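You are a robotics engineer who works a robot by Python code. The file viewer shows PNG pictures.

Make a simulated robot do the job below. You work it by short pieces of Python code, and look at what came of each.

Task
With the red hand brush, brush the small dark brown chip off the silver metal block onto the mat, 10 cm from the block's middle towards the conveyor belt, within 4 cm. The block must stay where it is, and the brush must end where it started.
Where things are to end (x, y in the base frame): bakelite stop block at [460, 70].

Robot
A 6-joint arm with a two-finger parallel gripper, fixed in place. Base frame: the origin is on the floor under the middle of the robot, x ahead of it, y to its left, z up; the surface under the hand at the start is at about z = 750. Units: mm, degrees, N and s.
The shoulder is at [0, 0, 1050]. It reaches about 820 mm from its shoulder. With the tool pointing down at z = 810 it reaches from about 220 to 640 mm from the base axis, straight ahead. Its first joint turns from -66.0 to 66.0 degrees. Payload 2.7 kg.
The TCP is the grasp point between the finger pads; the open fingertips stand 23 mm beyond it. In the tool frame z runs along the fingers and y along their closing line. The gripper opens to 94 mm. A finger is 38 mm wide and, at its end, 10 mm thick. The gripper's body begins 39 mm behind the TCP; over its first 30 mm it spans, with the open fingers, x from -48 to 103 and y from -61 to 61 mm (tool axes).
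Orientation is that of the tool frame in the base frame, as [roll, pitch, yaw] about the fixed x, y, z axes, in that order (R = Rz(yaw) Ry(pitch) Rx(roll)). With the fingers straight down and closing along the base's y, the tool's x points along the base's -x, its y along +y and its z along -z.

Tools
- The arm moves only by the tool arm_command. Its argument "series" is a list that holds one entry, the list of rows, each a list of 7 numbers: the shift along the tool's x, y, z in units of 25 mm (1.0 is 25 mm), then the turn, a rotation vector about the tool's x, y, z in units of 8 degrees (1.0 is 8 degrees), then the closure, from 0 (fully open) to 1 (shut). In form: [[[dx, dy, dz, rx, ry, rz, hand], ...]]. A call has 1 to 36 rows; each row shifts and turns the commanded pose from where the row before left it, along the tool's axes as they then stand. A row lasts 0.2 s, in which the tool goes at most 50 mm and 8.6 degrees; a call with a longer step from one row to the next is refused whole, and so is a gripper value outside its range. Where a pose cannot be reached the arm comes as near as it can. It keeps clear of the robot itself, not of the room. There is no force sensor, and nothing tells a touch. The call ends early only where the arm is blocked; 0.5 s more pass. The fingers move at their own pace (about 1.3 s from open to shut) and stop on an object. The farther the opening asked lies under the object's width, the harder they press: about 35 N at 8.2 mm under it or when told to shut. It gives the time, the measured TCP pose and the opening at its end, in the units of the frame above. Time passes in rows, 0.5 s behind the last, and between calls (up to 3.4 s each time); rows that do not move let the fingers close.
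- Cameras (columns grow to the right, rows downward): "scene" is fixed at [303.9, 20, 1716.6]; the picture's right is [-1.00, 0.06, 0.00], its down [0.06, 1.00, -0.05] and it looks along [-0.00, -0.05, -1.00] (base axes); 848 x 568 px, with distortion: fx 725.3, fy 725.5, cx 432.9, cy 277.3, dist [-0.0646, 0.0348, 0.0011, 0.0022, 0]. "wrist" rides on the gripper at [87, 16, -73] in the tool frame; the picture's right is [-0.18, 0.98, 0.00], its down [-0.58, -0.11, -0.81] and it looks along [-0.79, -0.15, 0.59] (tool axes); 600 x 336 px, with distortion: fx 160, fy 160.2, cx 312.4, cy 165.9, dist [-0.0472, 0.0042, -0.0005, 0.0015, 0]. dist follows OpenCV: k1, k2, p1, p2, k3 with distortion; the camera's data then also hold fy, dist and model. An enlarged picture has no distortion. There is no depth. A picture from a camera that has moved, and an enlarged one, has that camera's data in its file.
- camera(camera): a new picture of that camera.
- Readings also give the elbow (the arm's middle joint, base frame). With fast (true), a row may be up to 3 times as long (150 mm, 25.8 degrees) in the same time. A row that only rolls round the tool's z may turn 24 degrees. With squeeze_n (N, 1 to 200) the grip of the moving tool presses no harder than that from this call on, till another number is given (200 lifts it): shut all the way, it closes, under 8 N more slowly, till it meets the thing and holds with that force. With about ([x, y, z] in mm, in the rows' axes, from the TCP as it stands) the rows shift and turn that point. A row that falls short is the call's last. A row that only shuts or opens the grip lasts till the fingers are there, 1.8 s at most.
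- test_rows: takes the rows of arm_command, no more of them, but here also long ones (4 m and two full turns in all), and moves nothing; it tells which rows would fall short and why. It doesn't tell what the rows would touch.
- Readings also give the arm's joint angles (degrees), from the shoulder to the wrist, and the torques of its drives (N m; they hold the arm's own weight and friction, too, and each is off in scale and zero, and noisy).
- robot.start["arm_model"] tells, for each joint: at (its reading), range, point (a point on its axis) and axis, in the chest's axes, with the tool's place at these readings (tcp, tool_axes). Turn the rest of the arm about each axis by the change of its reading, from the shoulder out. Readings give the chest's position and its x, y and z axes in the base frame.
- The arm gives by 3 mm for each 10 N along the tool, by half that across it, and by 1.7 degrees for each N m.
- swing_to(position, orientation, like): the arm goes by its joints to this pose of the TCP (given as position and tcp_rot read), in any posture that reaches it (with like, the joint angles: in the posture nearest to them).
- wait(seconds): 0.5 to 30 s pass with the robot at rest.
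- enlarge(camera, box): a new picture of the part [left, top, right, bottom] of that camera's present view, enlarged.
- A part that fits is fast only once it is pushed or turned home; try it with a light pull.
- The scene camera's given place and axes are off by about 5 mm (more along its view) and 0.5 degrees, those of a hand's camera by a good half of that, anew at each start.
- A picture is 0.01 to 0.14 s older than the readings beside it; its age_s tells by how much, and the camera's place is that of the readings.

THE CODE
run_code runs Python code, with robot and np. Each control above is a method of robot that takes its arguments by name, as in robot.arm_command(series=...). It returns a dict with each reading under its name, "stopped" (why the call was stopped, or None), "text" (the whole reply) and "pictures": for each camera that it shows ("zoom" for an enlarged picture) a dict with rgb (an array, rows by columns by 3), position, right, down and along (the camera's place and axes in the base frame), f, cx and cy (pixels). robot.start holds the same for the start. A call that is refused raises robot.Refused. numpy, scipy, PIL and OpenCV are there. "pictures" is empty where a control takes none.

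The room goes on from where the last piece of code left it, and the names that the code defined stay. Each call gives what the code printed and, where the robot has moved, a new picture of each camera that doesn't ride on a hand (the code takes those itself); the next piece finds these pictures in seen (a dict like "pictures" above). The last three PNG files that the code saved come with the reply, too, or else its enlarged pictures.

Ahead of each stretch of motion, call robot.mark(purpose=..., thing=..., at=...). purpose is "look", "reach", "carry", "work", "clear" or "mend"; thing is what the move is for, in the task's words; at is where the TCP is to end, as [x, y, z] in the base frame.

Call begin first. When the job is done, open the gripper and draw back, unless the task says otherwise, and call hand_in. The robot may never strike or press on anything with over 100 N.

Request:
begin()

```text
The code runs in /workdir/runs/start0.
t: 0.0
position: [348.8, 135.2, 974.8]
tcp_rot: [180.0, 0.0, 180.0]
width: 93.9
joint angles: [-28.7, 16.8, 0.0, 117.0, 0.0, 46.3, 28.7]
joint torques: [0.06, -8.21, 0.27, -5.15, -0.41, -0.02, -0.06]
elbow: [103.4, 54.6, 1348.7]
chest position: [-0.9, 0.1, 1049.5]
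chest axes: [[1.0, 0.0, 0.0], [0.0, 1.0, 0.0], [0.0, 0.0, 1.0]]
at 0 s; pictures: scene
```

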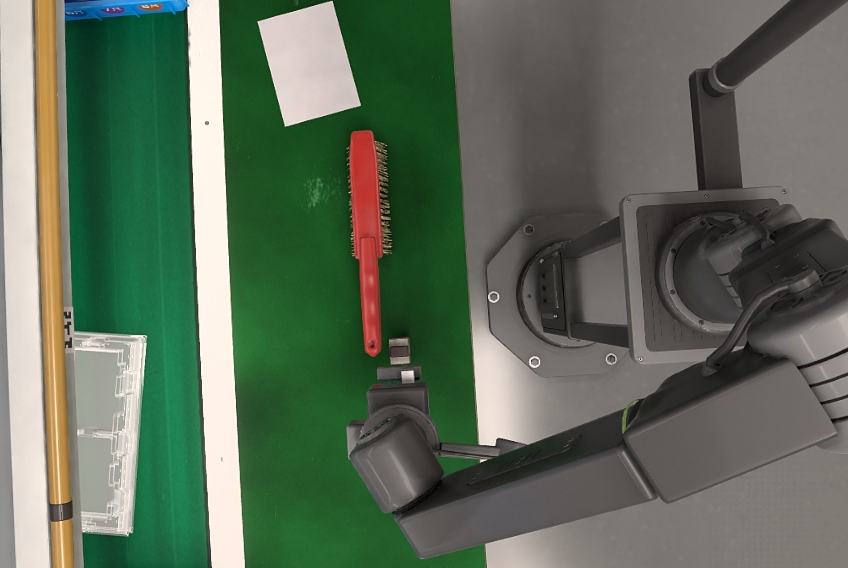

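```python
from PIL import Image
print(robot.start.keys())
print(robot.start['arm_model'])
for k,v in robot.start['pictures'].items():
    print(k,{a:b for a,b in v.items() if a!='rgb'})
w=robot.camera(camera='wrist')
print(w['text'])
pw=w['pictures']['wrist']; print({a:b for a,b in pw.items() if a!='rgb'})
Image.fromarray(pw['rgb']).resize((1200,672),Image.LANCZOS).save('w.png')
z=robot.enlarge(camera='scene',box=[340,310,460,400])
pz=z['pictures']['zoom'];print({a:b for a,b in pz.items() if a!='rgb'},pz['rgb'].shape)
Image.fromarray(pz['rgb']).save('z1.png')
z2=robot.enlarge(camera='scene',box=[260,110,500,370])
pz2=z2['pictures']['zoom']
Image.fromarray(pz2['rgb']).save('z2.png')
```

```text
dict_keys(['stopped', 'text', 't', 'position', 'tcp_rot', 'width', 'joint angles', 'joint torques', 'elbow', 'chest position', 'chest axes', 'pictures', 'arm_model'])
{'at': [-28.68, 16.77, 0.0, 116.95, 0.0, 46.27, 28.68], 'range': [[-64.0, 64.0], [-84.0, 118.0], [0.0, 0.0], [2.0, 147.0], [-164.0, 164.0], [-115.0, 115.0], [-172.0, 172.0]], 'point': [[0.0, 0.0, -117.0], [0.0, 0.0, 0.0], [24.3, 13.3, 91.9], [104.7, 57.3, 298.2], [186.7, 102.2, 247.9], [348.0, 135.0, 97.5], [348.0, 135.0, 32.5]], 'axis': [[0.0, 0.0, -1.0], [-0.4799, 0.8773, 0.0], [0.0, 0.0, 0.0], [-0.4799, 0.8773, 0.0], [0.634, 0.3468, -0.6912], [-0.4799, 0.8773, 0.0], [0.0, 0.0001, -1.0]], 'slides': [False, False, False, False, False, False, False], 'tcp': [348.0, 135.0, -74.5], 'tool_axes': [[-1.0, 0.0, 0.0], [0.0, 1.0, 0.0001], [0.0, 0.0001, -1.0]]}
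scene {'position': array([ 303.9,   20. , 1716.6]), 'right': array([-0.9984,  0.0565,  0.    ]), 'down': array([ 0.0564,  0.9972, -0.0485]), 'along': array([-0.0027, -0.0484, -0.9988]), 'f': 725.3, 'cx': 432.9, 'cy': 277.3, 'fy': 725.5, 'dist': array([-0.0646,  0.0348,  0.0011,  0.0022,  0.    ]), 'model': 'radial', 'age_s': 0.097}
wrist {'position': array([ 260. ,  150.5, 1049.6]), 'right': array([1.833e-01, 9.831e-01, 6.000e-04]), 'down': array([ 0.5815, -0.1088,  0.8063]), 'along': array([ 0.7927, -0.1474, -0.5915]), 'f': 160.0, 'cx': 312.4, 'cy': 165.9, 'fy': 160.2, 'dist': array([-0.0472,  0.0042, -0.0005,  0.0015,  0.    ]), 'model': 'radial', 'age_s': 0.105}
taken
{'position': array([ 260. ,  150.5, 1049.6]), 'right': array([1.833e-01, 9.831e-01, 6.000e-04]), 'down': array([ 0.5815, -0.1088,  0.8063]), 'along': array([ 0.7927, -0.1474, -0.5915]), 'f': 160.0, 'cx': 312.4, 'cy': 165.9, 'fy': 160.2, 'dist': array([-0.0472,  0.0042, -0.0005,  0.0015,  0.    ]), 'model': 'radial', 'age_s': 0.105}
{'position': array([ 303.9,   20. , 1716.6]), 'right': array([-0.9984,  0.0565,  0.    ]), 'down': array([ 0.0564,  0.9972, -0.0485]), 'along': array([-0.0027, -0.0484, -0.9988]), 'f': 4593.3, 'cx': 633.3, 'cy': -207.3, 'age_s': 0.097} (572, 848, 3)
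at 0 s; pictures: w.png, z1.png, z2.png
```

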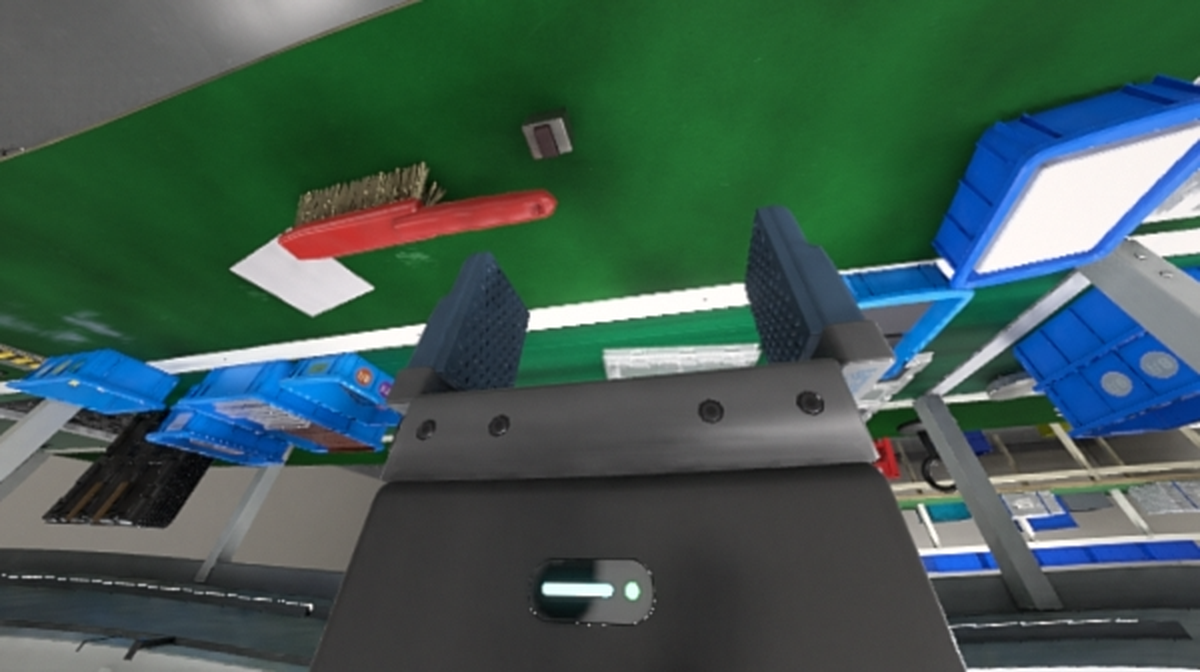

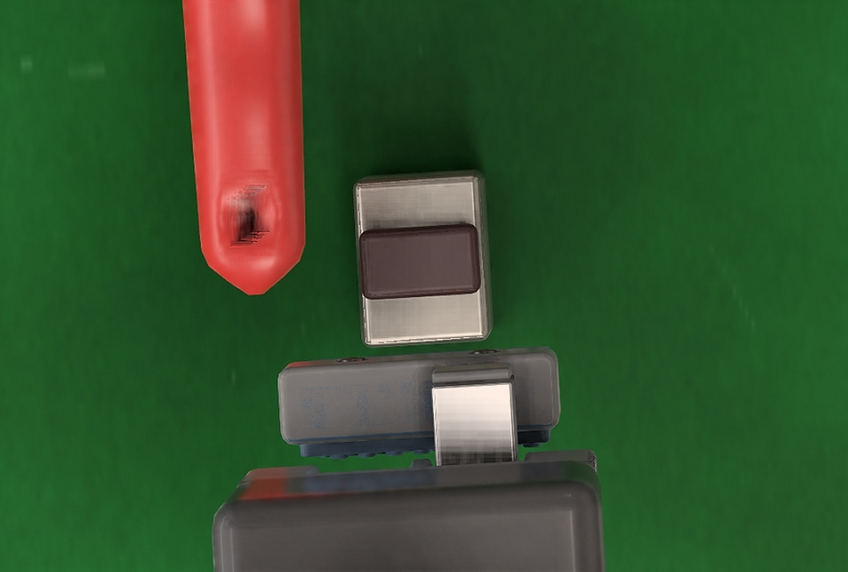

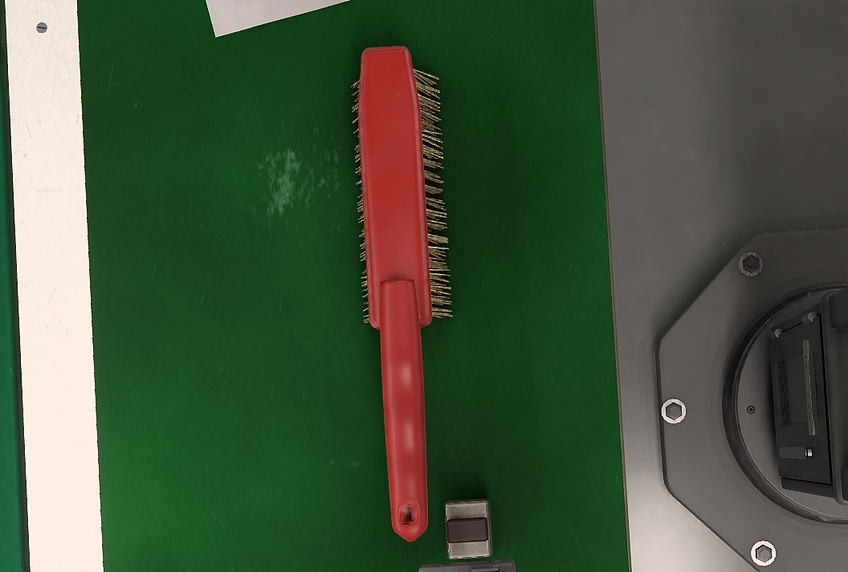

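```python
import cv2
def zoom(cam,box,name):
    z=robot.enlarge(camera=cam,box=box); p=z['pictures']['zoom']
    Image.fromarray(p['rgb']).save(name)
    print(name,p['rgb'].shape,{a:b for a,b in p.items() if a!='rgb'})
    return p
wb=zoom('wrist',[245,40,305,95],'wb.png')
wh=zoom('wrist',[130,65,290,145],'wh.png')
wh2=zoom('wrist',[130,70,230,140],'wh2.png')
```

```text
wb.png (332, 600, 3) {'position': array([ 260. ,  150.5, 1049.6]), 'right': array([1.833e-01, 9.831e-01, 6.000e-04]), 'down': array([ 0.5815, -0.1088,  0.8063]), 'along': array([ 0.7927, -0.1474, -0.5915]), 'f': 897.4, 'cx': 518.0, 'cy': 732.7, 'age_s': 0.105}
wh.png (332, 600, 3) {'position': array([ 260. ,  150.5, 1049.6]), 'right': array([1.833e-01, 9.831e-01, 6.000e-04]), 'down': array([ 0.5815, -0.1088,  0.8063]), 'along': array([ 0.7927, -0.1474, -0.5915]), 'f': 543.8, 'cx': 676.1, 'cy': 387.3, 'age_s': 0.105}
wh2.png (332, 600, 3) {'position': array([ 260. ,  150.5, 1049.6]), 'right': array([1.833e-01, 9.831e-01, 6.000e-04]), 'down': array([ 0.5815, -0.1088,  0.8063]), 'along': array([ 0.7927, -0.1474, -0.5915]), 'f': 683.5, 'cx': 903.2, 'cy': 443.8, 'age_s': 0.105}
at 0 s; pictures: wb.png, wh.png, wh2.png
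```

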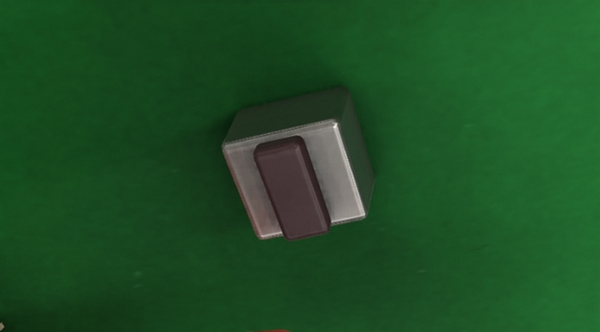

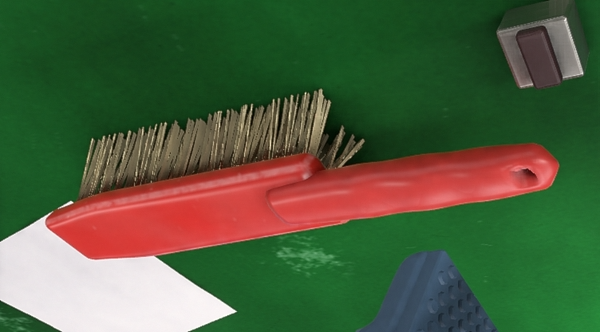

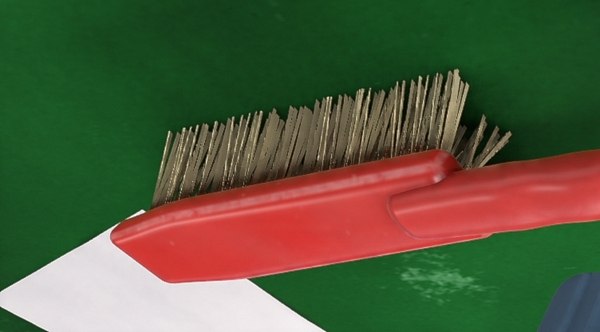

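```python
def ray(p,u,v):
    x=(u-p['cx'])/p['f']; y=(v-p['cy'])/p.get('fy',p['f'])
    if 'dist' in p:
        K=np.array([[p['f'],0,p['cx']],[0,p['fy'],p['cy']],[0,0,1]])
        x,y=cv2.undistortPoints(np.array([[[u,v]]],float),K,np.array(p['dist']))[0,0]
    d=np.array(p['along'])+x*np.array(p['right'])+y*np.array(p['down'])
    return np.array(p['position'],float),d/np.linalg.norm(d)
def onz(p,u,v,z):
    o,d=ray(p,u,v); return o+d*(z-o[2])/d[2]
def tri(*obs):
    A=np.zeros((3,3));b=np.zeros(3);rs=[ray(*o) for o in obs]
    for o,d in rs:
        M=np.eye(3)-np.outer(d,d);A+=M;b+=M@o
    X=np.linalg.solve(A,b)
    return X.round(1),[round(float(np.linalg.norm(np.cross(X-o,d))),1) for o,d in rs]
def proj(p,X):
    X=np.atleast_2d(np.array(X,float))-p['position']
    c=np.stack([X@p['right'],X@p['down'],X@p['along']],1)
    K=np.array([[p['f'],0,p['cx']],[0,p.get('fy',p['f']),p['cy']],[0,0,1]])
    return cv2.projectPoints(c,np.zeros(3),np.zeros(3),K,np.array(p.get('dist',np.zeros(5)),float))[0][:,0]
ps=robot.start['pictures']['scene']
sb=zoom('scene',[330,120,410,200],'sb.png')
sm=zoom('scene',[330,200,410,290],'sm.png')
wp=zoom('wrist',[105,105,205,170],'wp.png')
```

```text
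sb.png (572, 848, 3) {'position': array([ 303.9,   20. , 1716.6]), 'right': array([-0.9984,  0.0565,  0.    ]), 'down': array([ 0.0564,  0.9972, -0.0485]), 'along': array([-0.0027, -0.0484, -0.9988]), 'f': 5131.4, 'cx': 871.3, 'cy': 1118.9, 'age_s': 0.097}
sm.png (572, 848, 3) {'position': array([ 303.9,   20. , 1716.6]), 'right': array([-0.9984,  0.0565,  0.    ]), 'down': array([ 0.0564,  0.9972, -0.0485]), 'along': array([-0.0027, -0.0484, -0.9988]), 'f': 4597.6, 'cx': 823.6, 'cy': 491.3, 'age_s': 0.097}
wp.png (332, 600, 3) {'position': array([ 260. ,  150.5, 1049.6]), 'right': array([1.833e-01, 9.831e-01, 6.000e-04]), 'down': array([ 0.5815, -0.1088,  0.8063]), 'along': array([ 0.7927, -0.1474, -0.5915]), 'f': 746.2, 'cx': 1087.9, 'cy': 310.0, 'age_s': 0.105}
at 0 s; pictures: sb.png, sm.png, wp.png
```

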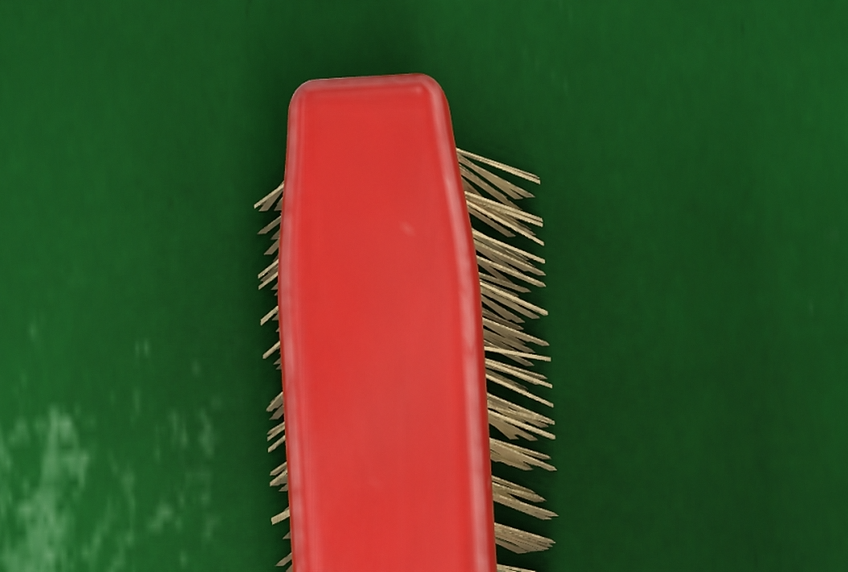

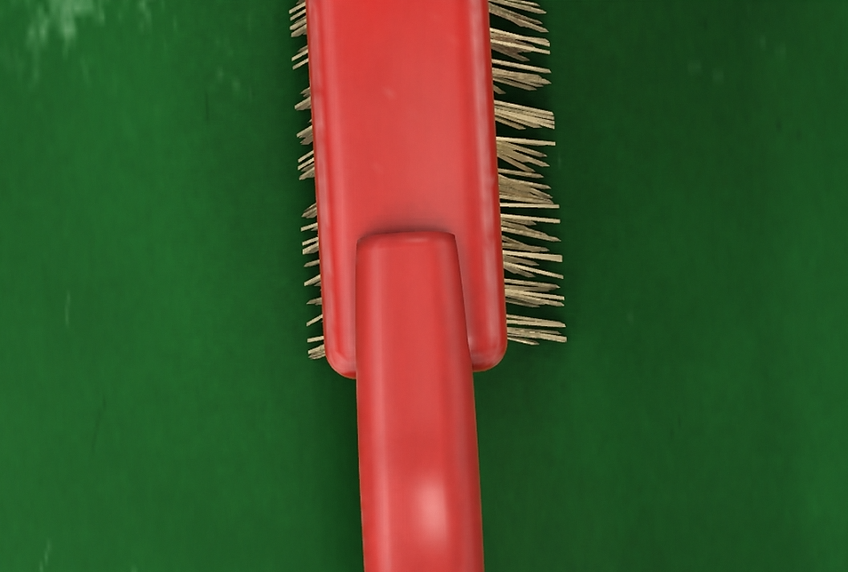

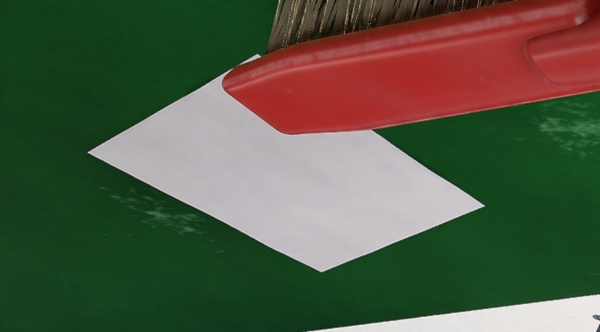

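```python
print('paper',tri((ps,361,105.3),(wp,258,54)),tri((ps,332,1),(wp,88,152)),tri((ps,257.5,21),(wp,322,271)),tri((ps,285,126),(wp,485,206)))
# block top corners (scene zoom pz: image right=-x, down=+y)
print('blk x-,y-',tri((pz,478,175),(wb,223,144)))
print('blk x-,y+',tri((pz,486,338),(wb,337,120)))
print('blk x+,y+',tri((pz,364,345),(wb,366,217)))
print('blk x+,y-',tri((pz,355,182),(wb,258,239)))
print('chip',tri((pz,475,226),(wb,254,151)),tri((pz,479,290),(wb,301,141)),tri((pz,364,298),(wb,329,233)),tri((pz,360,233),(wb,288,240)))
print('hole',tri((pz,249,215),(wh,524,177)))
print('tip',tri((pz,254,294),(wh,559,166)))
print('head end',tri((sb,435,78),(wh,47,222)),tri((sb,297,86),(wh,90,258)))
print('handle root',tri((sm,455,236),(wh,267,194)),tri((sm,358,240),(wh,287,222)))
print('head near corner',tri((sm,502,362),(wh,316,160)))
print('bristle tip',tri((sm,566,339),(wh,321,90)),tri((sb,540,180),(wh,92,139)),tri((sm,308,357),(wh,364,141)))
for n,(u,v) in dict(a=(237,108),b=(347,86),c=(376,178)).items():
    print(n,onz(wb,u,v,750),onz(wb,u,v,745))
```

```text
paper (array([ 389.6, -263.8,  751.5]), [4.3, 4.3]) (array([ 421.9, -412.6,  752.2]), [3.6, 3.6]) (array([ 525.6, -390.3,  752.4]), [3.8, 3.8]) (array([ 493. , -240.4,  753.9]), [4.0, 4.0])
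blk x-,y- (array([340.5,  52.8, 781.8]), [4.0, 4.0])
blk x-,y+ (array([339.9,  85.6, 786.4]), [3.6, 3.6])
blk x+,y+ (array([364. ,  85.6, 787.1]), [3.3, 3.3])
blk x+,y- (array([364.8,  52.8, 784.2]), [3.6, 3.6])
chip (array([341.2,  62.8, 789.7]), [3.9, 3.9]) (array([341. ,  75.8, 790.8]), [4.0, 4.0]) (array([363.3,  75.8, 793.6]), [3.5, 3.5]) (array([363.9,  63. , 790.6]), [3.7, 3.7])
hole (array([382.1,  56.5, 831.7]), [3.4, 3.4])
tip (array([382.2,  72. , 827.8]), [3.5, 3.5])
head end (array([ 373. , -213.6,  807. ]), [4.3, 4.3]) (array([ 396.8, -213.1,  809.2]), [3.6, 3.6])
handle root (array([374.7, -75.9, 817.1]), [4.3, 4.3]) (array([392. , -76.8, 818. ]), [2.4, 2.4])
head near corner (array([368.5, -51. , 804. ]), [5.3, 5.3])
bristle tip (array([357.4, -59.7, 754.7]), [4.4, 4.4]) (array([ 358. , -207. ,  753.1]), [4.2, 4.2]) (array([404.9, -65.3, 734.1]), [5.7, 5.7])
a [345.88284924  51.88758874 750.        ] [347.31614112  50.24185424 745.        ]
b [346.53879021  85.01244261 750.        ] [347.98302903  83.9195261  745.        ]
c [371.11728654  85.71142359 750.        ] [372.97171389  84.63017232 745.        ]
at 0 s; pictures: none, as the robot has not moved
```

```python
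from scipy.spatial.transform import Rotation as Rot
from scipy.optimize import least_squares
def adj(p,e):
    q=dict(p); R=Rot.from_rotvec(np.radians(e[3:6])).as_matrix()
    q['position']=np.array(p['position'])+e[:3]
    for k in('right','down','along'): q[k]=R@np.array(p[k])
    return q
pairs={'p1':((ps,361,105.3),(wp,258,54)),'p2':((ps,332,1),(wp,88,152)),'p3':((ps,257.5,21),(wp,322,271)),'p4':((ps,285,126),(wp,485,206)),
'b--':((pz,478,177),(wb,224,145)),'b-+':((pz,484,336),(wb,336,121)),'b++':((pz,365,343),(wb,365,216)),'b+-':((pz,357,183),(wb,259,238)),
'hole':((pz,249,215),(wh,524,177)),'tip':((pz,254,294),(wh,559,166)),'he1':((sb,435,78),(wh,47,222)),'he2':((sb,297,86),(wh,90,258)),
'root':((sm,455,236),(wh,267,194)),'br1':((sm,566,339),(wh,321,90)),'br2':((sb,540,180),(wh,92,139))}
def res(x):
    r=list(x[:3]/[4,4,7])+list(x[3:6]/0.4)+list(x[6:9]/2)+list(x[9:12]/0.25)
    for k,(a,b) in pairs.items():
        o1,d1=ray(adj(a[0],x[:6]),*a[1:]);o2,d2=ray(adj(b[0],x[6:]),*b[1:])
        n=np.cross(d1,d2);n/=np.linalg.norm(n); r.append((o1-o2)@n/1.0)
        if k[0]=='p':
            X,_=tri((adj(a[0],x[:6]),*a[1:]),(adj(b[0],x[6:]),*b[1:]))
    r.append((onz(adj(pz,x[:6]),419,400,1000)[0]-348.8)/1.0)
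    return np.array(r)
s=least_squares(res,np.zeros(12)); E=s.x; print(E.round(2),res(E).round(1))
for k,(a,b) in pairs.items(): print(k,tri((adj(a[0],E[:6]),*a[1:]),(adj(b[0],E[6:]),*b[1:])))
S=lambda p:adj(p,E[:6])
for v,(u1,u2) in {340:(382,422),400:(385,426),460:(389,428)}.items():
    print(onz(S(pz2),u1,v,815).round(1),onz(S(pz2),u2,v,815).round(1))
def Ryaw(yaw,pitch=0):
    return Rot.from_euler('xyz',[180,pitch,yaw],degrees=True).as_matrix()
cmdP=np.array(robot.start['position'],float); cmdR=Ryaw(180); cmdG=0.0
def rows_from(poses,P=None,R=None):
    P=cmdP.copy() if P is None else P; R=cmdR.copy() if R is None else R; rows=[]
    for p,r,g in poses:
        d=R.T@(np.array(p)-P)/25; w=np.degrees(Rot.from_matrix(R.T@r).as_rotvec())/8
        rows.append([*map(float,d),*map(float,w),float(g)]); P=np.array(p,float);R=r
    return rows
def go(poses,**kw):
    global cmdP,cmdR,cmdG
    out=robot.arm_command(series=[rows_from(poses)],**kw)
    cmdP,cmdR,cmdG=np.array(poses[-1][0],float),poses[-1][1],poses[-1][2]
    print(out['text']); print('cmd',cmdP.round(1)); return out
```

```text
[ 3.21  0.52  0.84  0.03 -0.37 -0.13  0.1  -0.13 -0.02  0.01 -0.01  0.04] [ 0.8  0.1  0.1  0.1 -0.9 -0.3  0.  -0.1 -0.   0.1 -0.1  0.2  0.3 -0.7
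  0.2  0.4  0.1 -0.5 -0.3 -0.1 -0.1  0.4  0.5 -0.9  0.5  0.2 -0.1 -0.2]
p1 (array([ 394.8, -265.3,  749.4]), [0.1, 0.1])
p2 (array([ 427. , -414.4,  750.5]), [0.4, 0.4])
p3 (array([ 531.9, -393.4,  749.7]), [0.1, 0.1])
p4 (array([ 499.7, -243.2,  750.3]), [0.2, 0.2])
b-- (array([347.1,  52.2, 773.1]), [0.0, 0.0])
b-+ (array([347.5,  84.5, 772.7]), [0.2, 0.2])
b++ (array([372. ,  84.5, 773.2]), [0.1, 0.1])
b+- (array([371.8,  51.8, 774. ]), [0.1, 0.1])
hole (array([389.7,  55.2, 823.1]), [0.0, 0.0])
tip (array([390.3,  71. , 817.8]), [0.2, 0.2])
he1 (array([ 378. , -214.8,  805.2]), [0.2, 0.2])
he2 (array([ 402.1, -214.6,  807.1]), [0.4, 0.4])
root (array([380.4, -77.3, 813.7]), [0.2, 0.2])
br1 (array([363.2, -61.1, 750.2]), [0.1, 0.1])
br2 (array([ 363.1, -208.1,  751. ]), [0.0, 0.0])
[400.2 -44.2 815. ] [377.4 -42.9 815. ]
[400.3  -9.9 815. ] [377.   -8.5 815. ]
[399.9  24.3 815. ] [377.7  25.7 815. ]
at 0 s; pictures: none, as the robot has not moved
```

```python
from scipy.spatial.transform import Slerp
def ease(t): return t*t*(3-2*t)
def bez(pts,t):
    pts=[np.array(p,float) for p in pts]
    while len(pts)>1: pts=[a*(1-t)+b*t for a,b in zip(pts[:-1],pts[1:])]
    return pts[0]
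def curve(ctrl,R0,R1,g0,g1,n,e=ease,rot_end=1.0):
    sl=Slerp([0,1],Rot.from_matrix([R0,R1])); out=[]
    for i in range(1,n+1):
        t=e(i/n); tr=e(min(1,i/n/rot_end))
        out.append((bez(ctrl,t),sl(tr).as_matrix(),g0+(g1-g0)*t))
    return out
def chk(poses):
    r=np.array(rows_from(poses)); print('max step mm',(np.linalg.norm(r[:,:3],axis=1)*25).max().round(1),'deg',(np.linalg.norm(r[:,3:6],axis=1)*8).max().round(1),len(r))
    t=robot.test_rows(series=[r.tolist()]); print(t['text'])
pre=[388.8,-20,862]
poses=curve([cmdP,[385,0,965],pre],cmdR,Ryaw(90),0,0.42,17)
chk(poses)
robot.mark(purpose='reach',thing='red hand brush',at=[388.8,-20,812])
o=go(poses)
w1=robot.camera(camera='wrist')['pictures']['wrist']
Image.fromarray(w1['rgb']).resize((1200,672),Image.LANCZOS).save('w.png')
w1z=zoom('wrist',[180,20,400,200],'w1z.png')
```

```text
max step mm 18.1 deg 7.9 17
every row is in reach
t: 4.2
position: [388.0, -21.3, 861.9]
tcp_rot: [-179.9, 0.0, 89.8]
width: 55.0
joint angles: [-4.1, 34.2, 0.0, 116.3, 0.1, 29.4, 94.2]
joint torques: [-0.01, -9.74, 0.27, -3.79, -0.27, -0.05, -0.08]
elbow: [202.7, 14.7, 1298.4]
joints allow a turn about the tool's z of: [80.0, -260.0]
chest position: [-0.9, 0.1, 1049.5]
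chest axes: [[1.0, 0.0, 0.0], [0.0, 1.0, 0.0], [0.0, 0.0, 1.0]]
cmd [388.8 -20.  862. ]
w1z.png (332, 600, 3) {'position': array([403.1,  65.7, 933.9]), 'right': array([ 0.9822, -0.1881, -0.0014]), 'down': array([-0.1102, -0.5813,  0.8061]), 'along': array([-0.1524, -0.7917, -0.5917]), 'f': 276.1, 'cx': 344.2, 'cy': 270.6, 'age_s': 0.102}
at 4 s; pictures: scene, w.png, w1z.png
```

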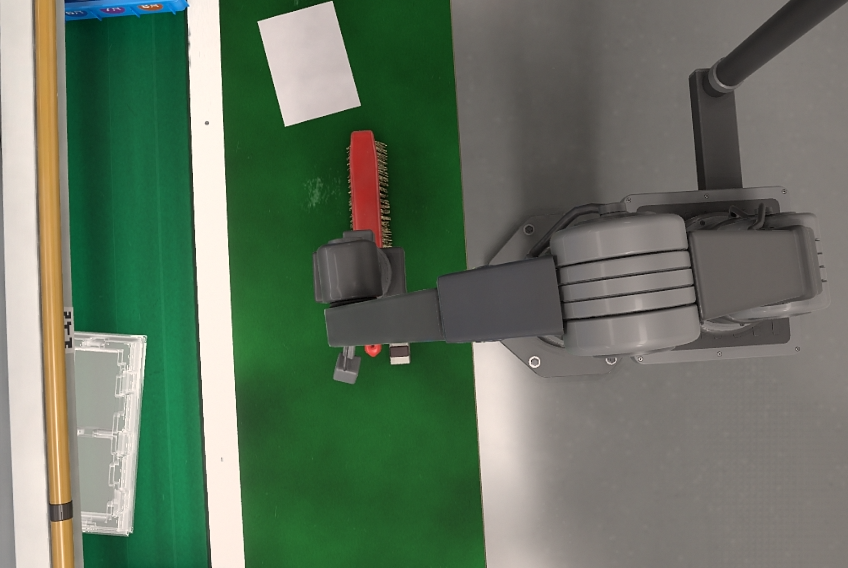

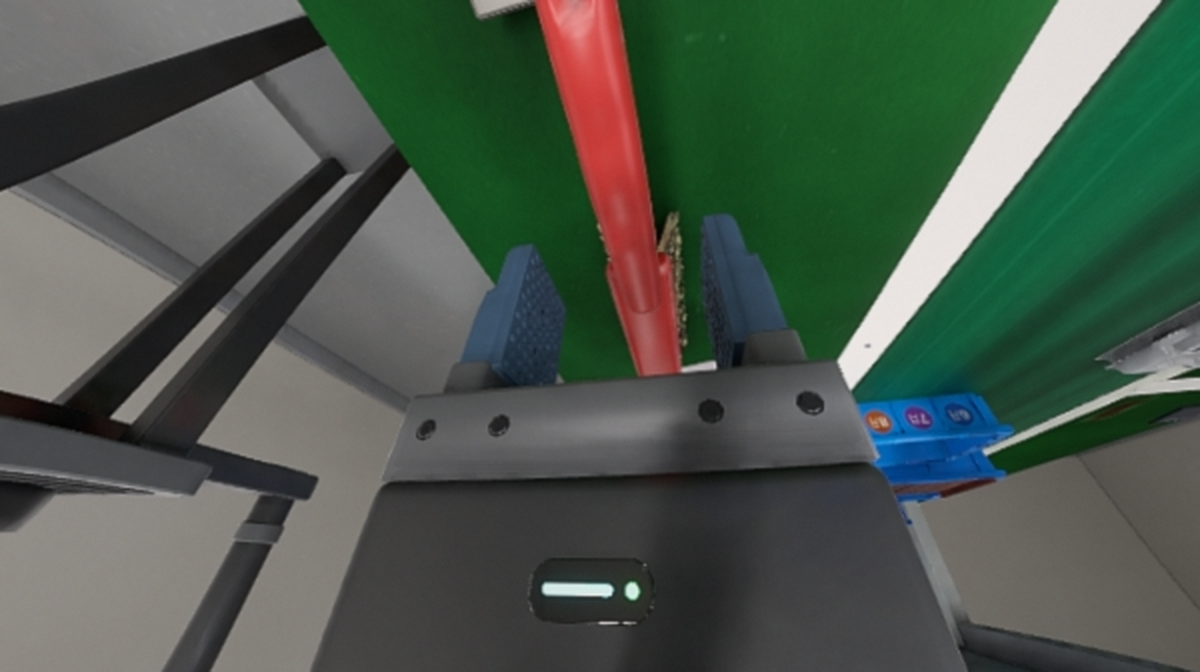

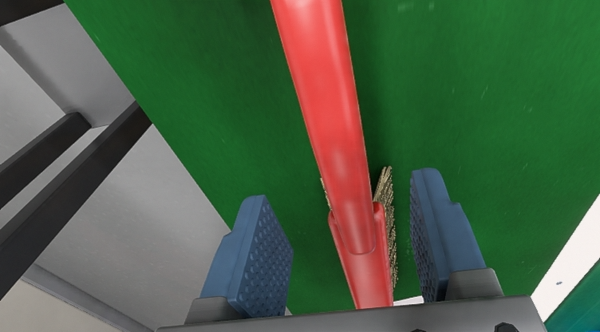

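```python
def redmask(im):
    im=im.astype(int); return (im[...,0]>im[...,1]+45)&(im[...,0]>im[...,2]+45)
m=redmask(w1z['rgb'])
for v in range(10,300,20):
    us=np.where(m[v])[0]
    if len(us):
        zz=812 if v<200 else 800
        a=onz(w1z,us.min()-.5,v,zz);b=onz(w1z,us.max()+.5,v,zz); print(v,a.round(1),b.round(1),((a+b)/2).round(1))
w1a=zoom('wrist',[280,95,360,195],'w1a.png')
w1b=zoom('wrist',[225,0,325,40],'w1b.png')
# brush outline in the scene view at the start
m=redmask(pz2['rgb'])
for v in range(60,540,30):
    us=np.where(m[v])[0]; zz=800 if v<325 else 812
    a=onz(S(pz2),us.min()-.5,v,zz);b=onz(S(pz2),us.max()+.5,v,zz); print(v,((a+b)/2).round(1),round(a[0]-b[0],1))
```

```text
10 [375.7  48.2 812. ] [398.2  43.9 812. ] [387.  46. 812.]
30 [375.4  43.1 812. ] [398.2  38.8 812. ] [386.8  40.9 812. ]
50 [375.4  37.5 812. ] [398.6  33.1 812. ] [387.   35.3 812. ]
70 [375.5  31.3 812. ] [398.7  26.9 812. ] [387.1  29.1 812. ]
90 [375.5  24.5 812. ] [398.7  20.  812. ] [387.1  22.3 812. ]
110 [375.5  16.9 812. ] [398.8  12.5 812. ] [387.1  14.7 812. ]
130 [375.1   8.5 812. ] [398.9   4.  812. ] [387.    6.3 812. ]
150 [375.1  -1.  812. ] [399.   -5.5 812. ] [387.   -3.3 812. ]
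170 [375.5 -11.8 812. ] [399.1 -16.3 812. ] [387.3 -14.1 812. ]
190 [375.6 -24.1 812. ] [399.2 -28.6 812. ] [387.4 -26.4 812. ]
210 [372.3 -48.4 800. ] [405.7 -54.7 800. ] [389.  -51.6 800. ]
230 [368.2 -65.7 800. ] [405.8 -72.8 800. ] [387.  -69.3 800. ]
250 [368.6 -87.1 800. ] [405.9 -94.2 800. ] [387.2 -90.6 800. ]
270 [ 368.2 -112.5  800. ] [ 405.1 -119.5  800. ] [ 386.7 -116.   800. ]
290 [ 368.6 -143.7  800. ] [ 405.1 -150.6  800. ] [ 386.9 -147.2  800. ]
w1a.png (332, 600, 3) {'position': array([403.1,  65.7, 933.9]), 'right': array([ 0.9822, -0.1881, -0.0014]), 'down': array([-0.1102, -0.5813,  0.8061]), 'along': array([-0.1524, -0.7917, -0.5917]), 'f': 526.4, 'cx': 274.8, 'cy': 235.6, 'age_s': 0.102}
w1b.png (332, 600, 3) {'position': array([403.1,  65.7, 933.9]), 'right': array([ 0.9822, -0.1881, -0.0014]), 'down': array([-0.1102, -0.5813,  0.8061]), 'along': array([-0.1524, -0.7917, -0.5917]), 'f': 899.3, 'cx': 527.1, 'cy': 1026.7, 'age_s': 0.102}
60 [ 390.8 -209.3  800. ] 29.3
90 [ 390.6 -191.5  800. ] 33.9
120 [ 390.7 -173.8  800. ] 36.8
150 [ 390.5 -156.1  800. ] 36.8
180 [ 390.6 -138.4  800. ] 37.3
210 [ 390.7 -120.8  800. ] 36.7
240 [ 390.5 -103.1  800. ] 36.7
270 [390.5 -85.6 800. ] 37.2
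300 [390.6 -68.  800. ] 36.6
330 [390.2 -49.6 812. ] 22.9
360 [390.3 -32.4 812. ] 23.5
390 [390.3 -15.1 812. ] 22.9
420 [390.4   2.1 812. ] 23.4
450 [390.5  19.2 812. ] 22.8
480 [390.3  36.4 812. ] 21.7
510 [390.7  53.4 812. ] 20.5
at 4 s; pictures: w1a.png, w1b.png
```

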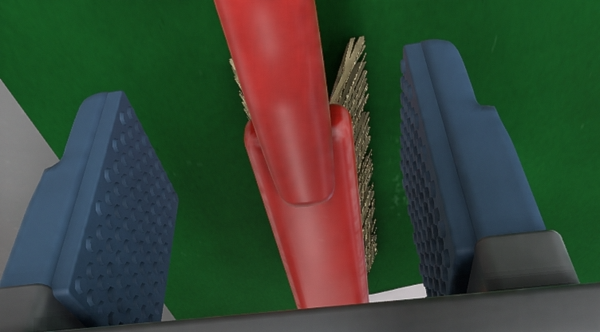

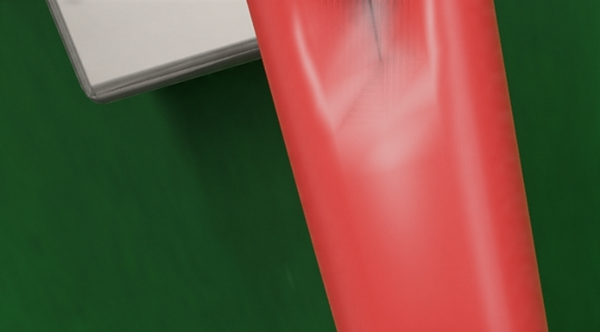

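```python
a=onz(w1a,122,92,839.5);b=onz(w1a,405,45,839.5);print(a,b,(a+b)/2)
print('blk corner',tri((w1b,92,99),(wb,224,145)),tri((w1b,92,99),(S(pz),478,177)))
print('root',tri((w1a,305,206),(wh,272,208)))
print('bristle +x',onz(w1a,364,38,750),onz(w1a,348,41,750),'-x',onz(w1a,231,59,750),onz(w1a,375,258,750))
```

```text
[355.68504422  -1.62362732 839.5       ] [417.03050572  -1.34138449 839.5       ] [386.35777497  -1.4825059  839.5       ]
blk corner (array([346. ,  54. , 776.6]), [0.6, 0.6]) (array([346.6,  53.3, 776.5]), [1.3, 1.3])
root (array([386.5, -78.5, 815.4]), [0.7, 0.7])
bristle +x [414.48999406 -58.75265427 750.        ] [408.25009046 -58.90419833 750.        ] -x [361.03966743 -58.25495605 750.        ] [ 412.9508241 -215.3419956  750.       ]
at 4 s; pictures: none, as the robot has not moved
```

```python
G=np.array([388.8,-20,812.])
robot.mark(purpose='reach',thing='red hand brush',at=G.tolist())
poses=curve([cmdP,G],cmdR,Ryaw(90),0.42,0.55,6)
poses+=[(G,Ryaw(90),1.0)]
o=go(poses)
grip_read=o
w2=robot.camera(camera='wrist')['pictures']['wrist']
Image.fromarray(w2['rgb']).resize((1200,672),Image.LANCZOS).save('w.png')
w2a=zoom('wrist',[240,60,400,200],'w2a.png')
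s2=zoom('scene',[330,120,410,200],'s2.png')
```

```text
t: 6.8
position: [388.2, -20.2, 811.9]
tcp_rot: [-180.0, 0.0, 89.9]
width: 21.8
joint angles: [-4.2, 42.1, 0.0, 115.2, 0.1, 22.7, 94.3]
joint torques: [0.04, -10.36, 0.28, -3.05, -0.19, -0.02, -0.01]
elbow: [233.2, 14.7, 1269.4]
joints allow a turn about the tool's z of: [80.0, -260.0]
chest position: [-0.9, 0.1, 1049.5]
chest axes: [[1.0, 0.0, 0.0], [0.0, 1.0, 0.0], [0.0, 0.0, 1.0]]
cmd [388.8 -20.  812. ]
w2a.png (332, 600, 3) {'position': array([404.3,  67.4, 885.3]), 'right': array([ 9.825e-01, -1.865e-01,  3.000e-04]), 'down': array([-0.1109, -0.5829,  0.805 ]), 'along': array([-0.1499, -0.7909, -0.5934]), 'f': 369.3, 'cx': 282.1, 'cy': 251.9, 'age_s': 0.076}
s2.png (572, 848, 3) {'position': array([ 303.9,   20. , 1716.6]), 'right': array([-0.9984,  0.0565,  0.    ]), 'down': array([ 0.0564,  0.9972, -0.0485]), 'along': array([-0.0027, -0.0484, -0.9988]), 'f': 5131.4, 'cx': 871.3, 'cy': 1118.9, 'age_s': 0.102}
at 7 s; pictures: scene, w.png, w2a.png, s2.png
```

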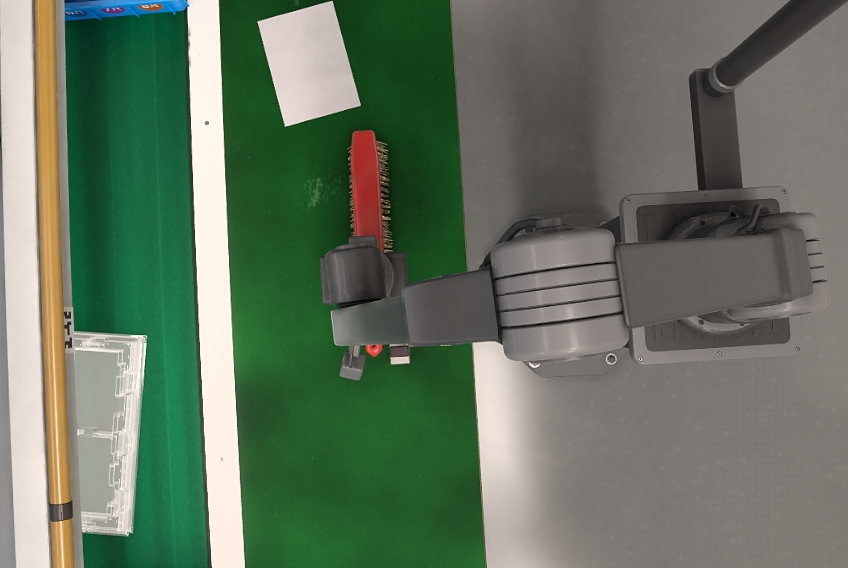

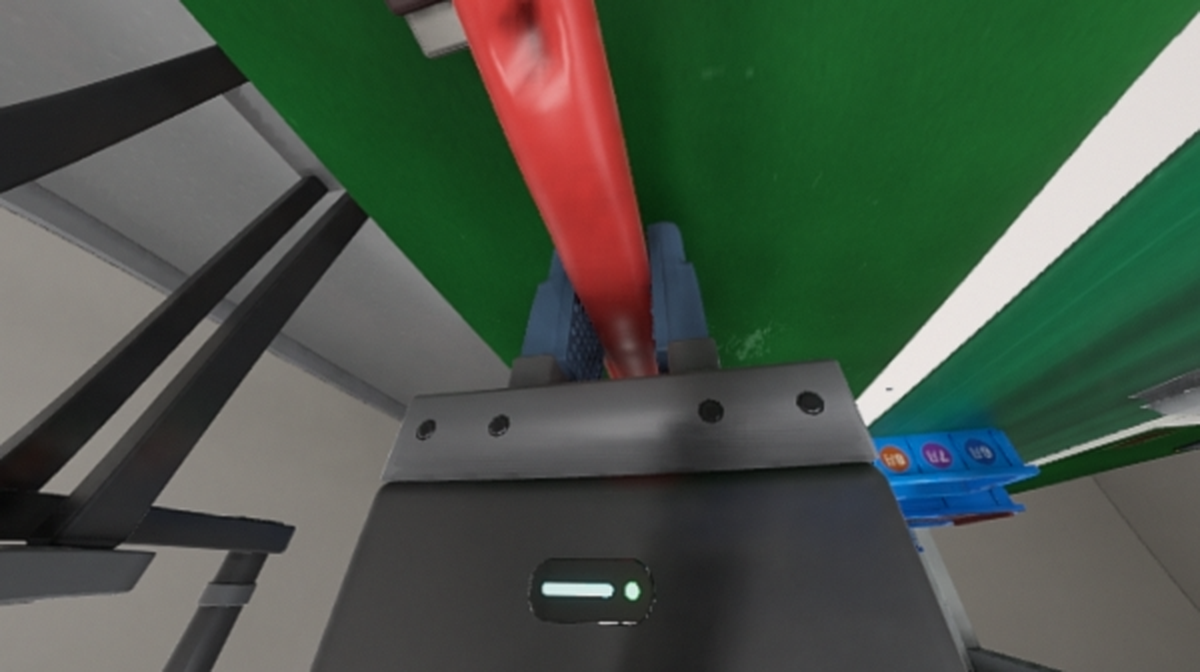

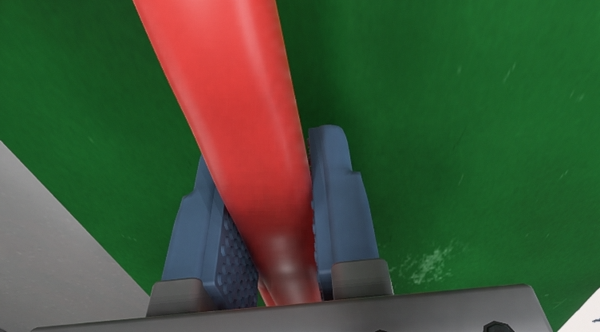

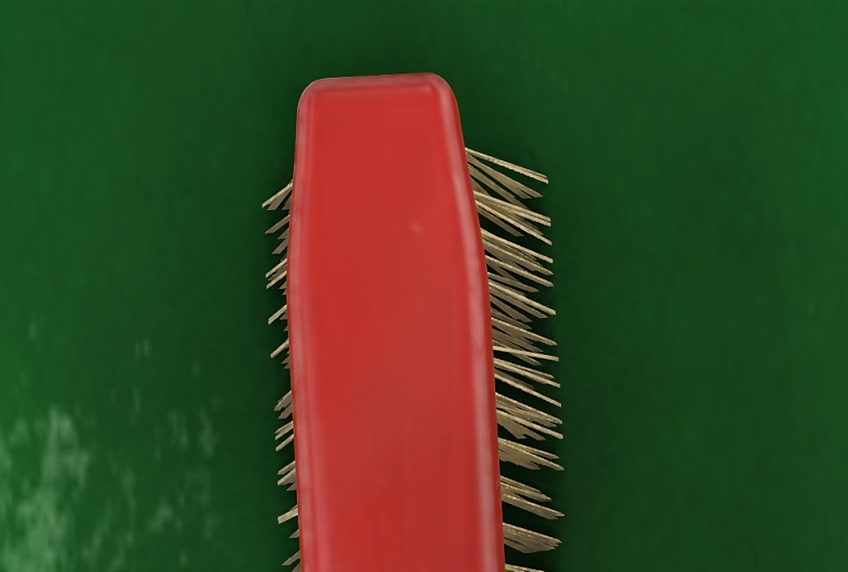

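```python
w2b=zoom('wrist',[185,0,305,50],'w2b.png')
s2b=zoom('scene',[355,325,425,375],'s2b.png')
```

```text
w2b.png (332, 600, 3) {'position': array([404.3,  67.4, 885.3]), 'right': array([ 9.825e-01, -1.865e-01,  3.000e-04]), 'down': array([-0.1109, -0.5829,  0.805 ]), 'along': array([-0.1499, -0.7909, -0.5934]), 'f': 731.6, 'cx': 635.1, 'cy': 848.1, 'age_s': 0.076}
s2b.png (572, 848, 3) {'position': array([ 303.9,   20. , 1716.6]), 'right': array([-0.9984,  0.0565,  0.    ]), 'down': array([ 0.0564,  0.9972, -0.0485]), 'along': array([-0.0027, -0.0484, -0.9988]), 'f': 8258.6, 'cx': 913.8, 'cy': -542.9, 'age_s': 0.102}
at 7 s; pictures: w2b.png, s2b.png
```

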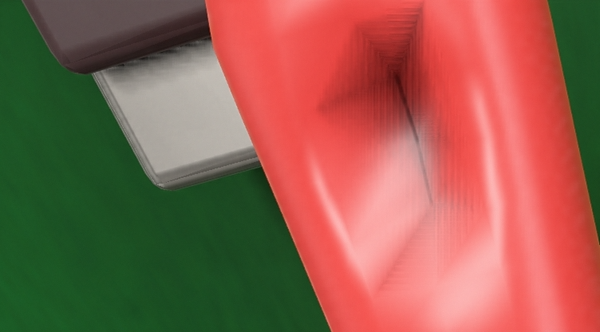

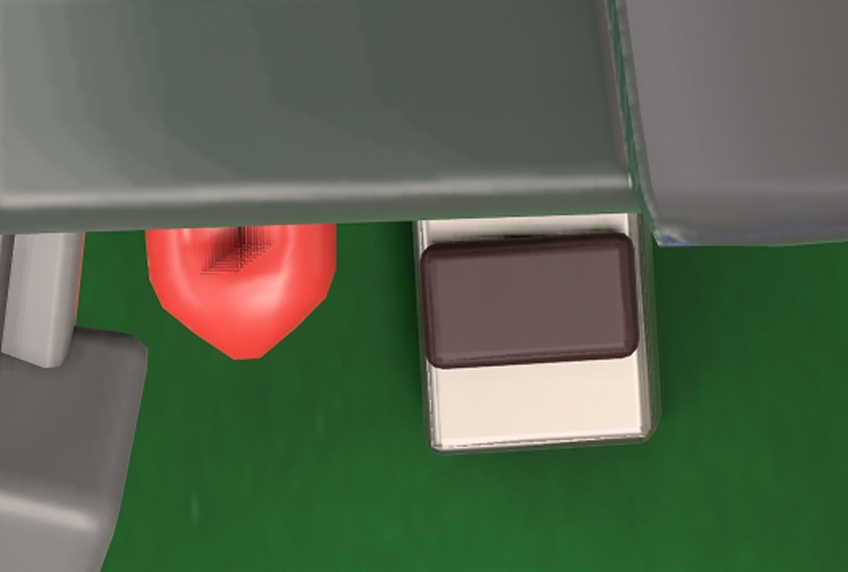

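```python
print('blk',tri((w2b,160,184),(wb,225,146)),tri((w2b,160,184),(wb,225,146),(w1b,93,94)))
print('chip top',tri((w2b,66,64),(wb,256,154)))
def dirv(a): return np.array([np.cos(np.radians(a)),np.sin(np.radians(a)),0])
B=np.array([359.0,69.0,0])
def tcp_for(pt,push,along,lead,z):
    # pt: ground point; brush's leading bristle edge stands 'lead' past it; pt lies 'along' from the TCP toward the head
    p=np.array([pt[0],pt[1],0])+along*dirv(push+90)+(lead-26)*dirv(push); p[2]=z; return p
for push,al,ld,z in[(58,90,-45,860),(58,90,35,838),(-26,170,-15,814),(-26,170,80,814)]:
    pt=B if push>0 else (385,108)
    p=tcp_for(pt,push,al,ld,z); print(push,p.round(1))
    print(robot.test_rows(series=[rows_from([(p,Ryaw(push+90),1)])])['text'])
```

```text
blk (array([346.7,  54.5, 775.4]), [1.3, 1.3]) (array([346.6,  54.6, 775.7]), [1.3, 1.4, 0.3])
chip top (array([347.8,  64.6, 782.9]), [1.5, 1.5])
58 [245.1  56.5 860. ]
every row is in reach
58 [287.4 124.3 838. ]
every row is in reach
-26 [422.7 278.8 814. ]
every row is in reach
-26 [508.1 237.1 814. ]
every row is in reach
at 7 s; pictures: scene
```

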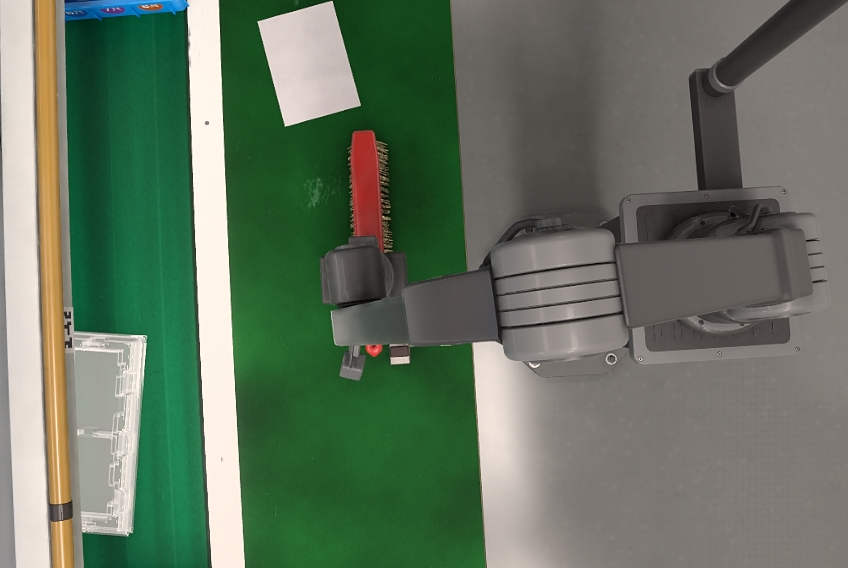

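```python
PUSH1=58
S1=tcp_for(B,PUSH1,78,-60,841); print(S1)
poses=curve([cmdP,cmdP+[0,0,60],[S1[0]+25,S1[1]-25,875],S1],cmdR,Ryaw(PUSH1+90),1,1,14)
# delay the turn until the bristles are off the mat
sl=Slerp([0,1],Rot.from_matrix([cmdR,Ryaw(PUSH1+90)]))
poses=[(p,sl(ease(np.clip((i+1-2)/12,0,1))).as_matrix(),1.0) for i,(p,r,g) in enumerate(poses)]
for p,r,g in poses: print(p.round(0),round(np.degrees(np.arctan2(r[1,0],r[0,0]))))
chk(poses)
print('bin',onz(pw,467,122,750),onz(pw,478,143,850),onz(pw,495,62,750))
```

```text
[247.27919178  37.40156634 841.        ]
[389. -20. 815.] 90
[388. -20. 821.] 90
[384. -19. 831.] 91
[377. -16. 841.] 94
[364. -13. 850.] 99
[347.  -7. 858.] 105
[327.  -1. 862.] 112
[307.   7. 863.] 119
[287.  15. 861.] 126
[271.  22. 857.] 133
[260.  28. 851.] 139
[252.  33. 846.] 144
[248.  36. 842.] 147
[247.  37. 841.] 148
max step mm 22.1 deg 7.2 14
every row is in reach
bin [555.90233609 469.68030192 750.        ] [513.83790514 412.82247809 850.        ] [418.75722936 445.37712601 750.        ]
at 7 s; pictures: scene
```

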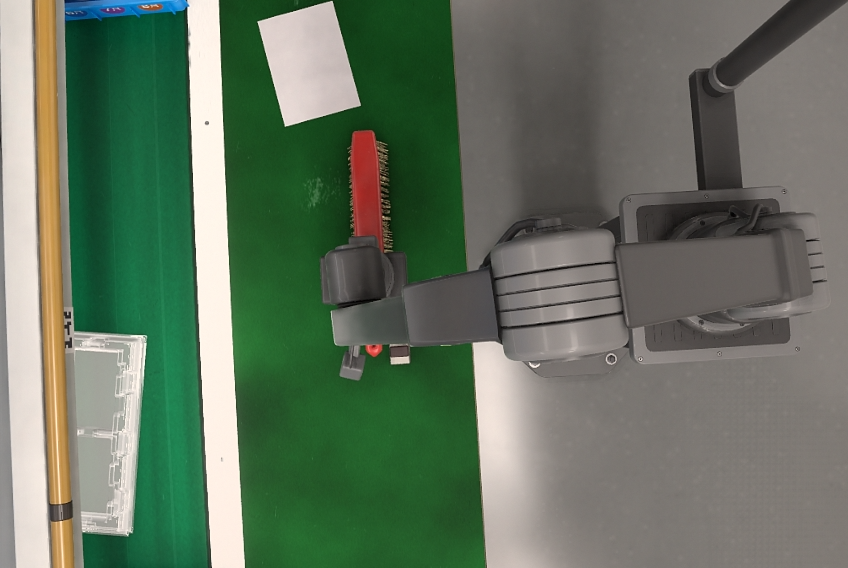

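```python
robot.mark(purpose='carry',thing='red hand brush',at=S1.round(1).tolist())
o=go(poses)
w3=robot.camera(camera='wrist')['pictures']['wrist']
Image.fromarray(w3['rgb']).resize((1200,672),Image.LANCZOS).save('w.png')
c=proj(w3,[359,69,768])[0];print(c)
w3b=zoom('wrist',[int(c[0]-45),int(c[1]-27),int(c[0]+45),int(c[1]+27)],'w3b.png')
w3c=zoom('wrist',[185,0,305,50],'w3c.png')
```

```text
t: 10.0
position: [246.2, 38.8, 841.6]
tcp_rot: [179.8, -0.1, 148.2]
width: 21.8
joint angles: [-20.0, 26.0, 0.0, 144.8, 0.8, 9.2, 51.1]
joint torques: [0.24, -7.06, 0.27, -1.97, -0.01, -0.22, -0.09]
elbow: [153.0, 57.5, 1324.6]
joints allow a turn about the tool's z of: [120.0, -220.0]
chest position: [-0.9, 0.1, 1049.5]
chest axes: [[1.0, 0.0, 0.0], [0.0, 1.0, 0.0], [0.0, 0.0, 1.0]]
cmd [247.3  37.4 841. ]
[387.8585064  143.10732753]
w3b.png (332, 600, 3) {'position': array([181.1,  97.2, 915.4]), 'right': array([0.6766, 0.7364, 0.0028]), 'down': array([ 0.4351, -0.4029,  0.8052]), 'along': array([ 0.594 , -0.5436, -0.593 ]), 'f': 957.4, 'cx': -156.2, 'cy': 306.1, 'age_s': 0.091}
w3c.png (332, 600, 3) {'position': array([181.1,  97.2, 915.4]), 'right': array([0.6766, 0.7364, 0.0028]), 'down': array([ 0.4351, -0.4029,  0.8052]), 'along': array([ 0.594 , -0.5436, -0.593 ]), 'f': 731.6, 'cx': 635.1, 'cy': 848.1, 'age_s': 0.091}
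at 10 s; pictures: scene, w.png, w3b.png, w3c.png
```

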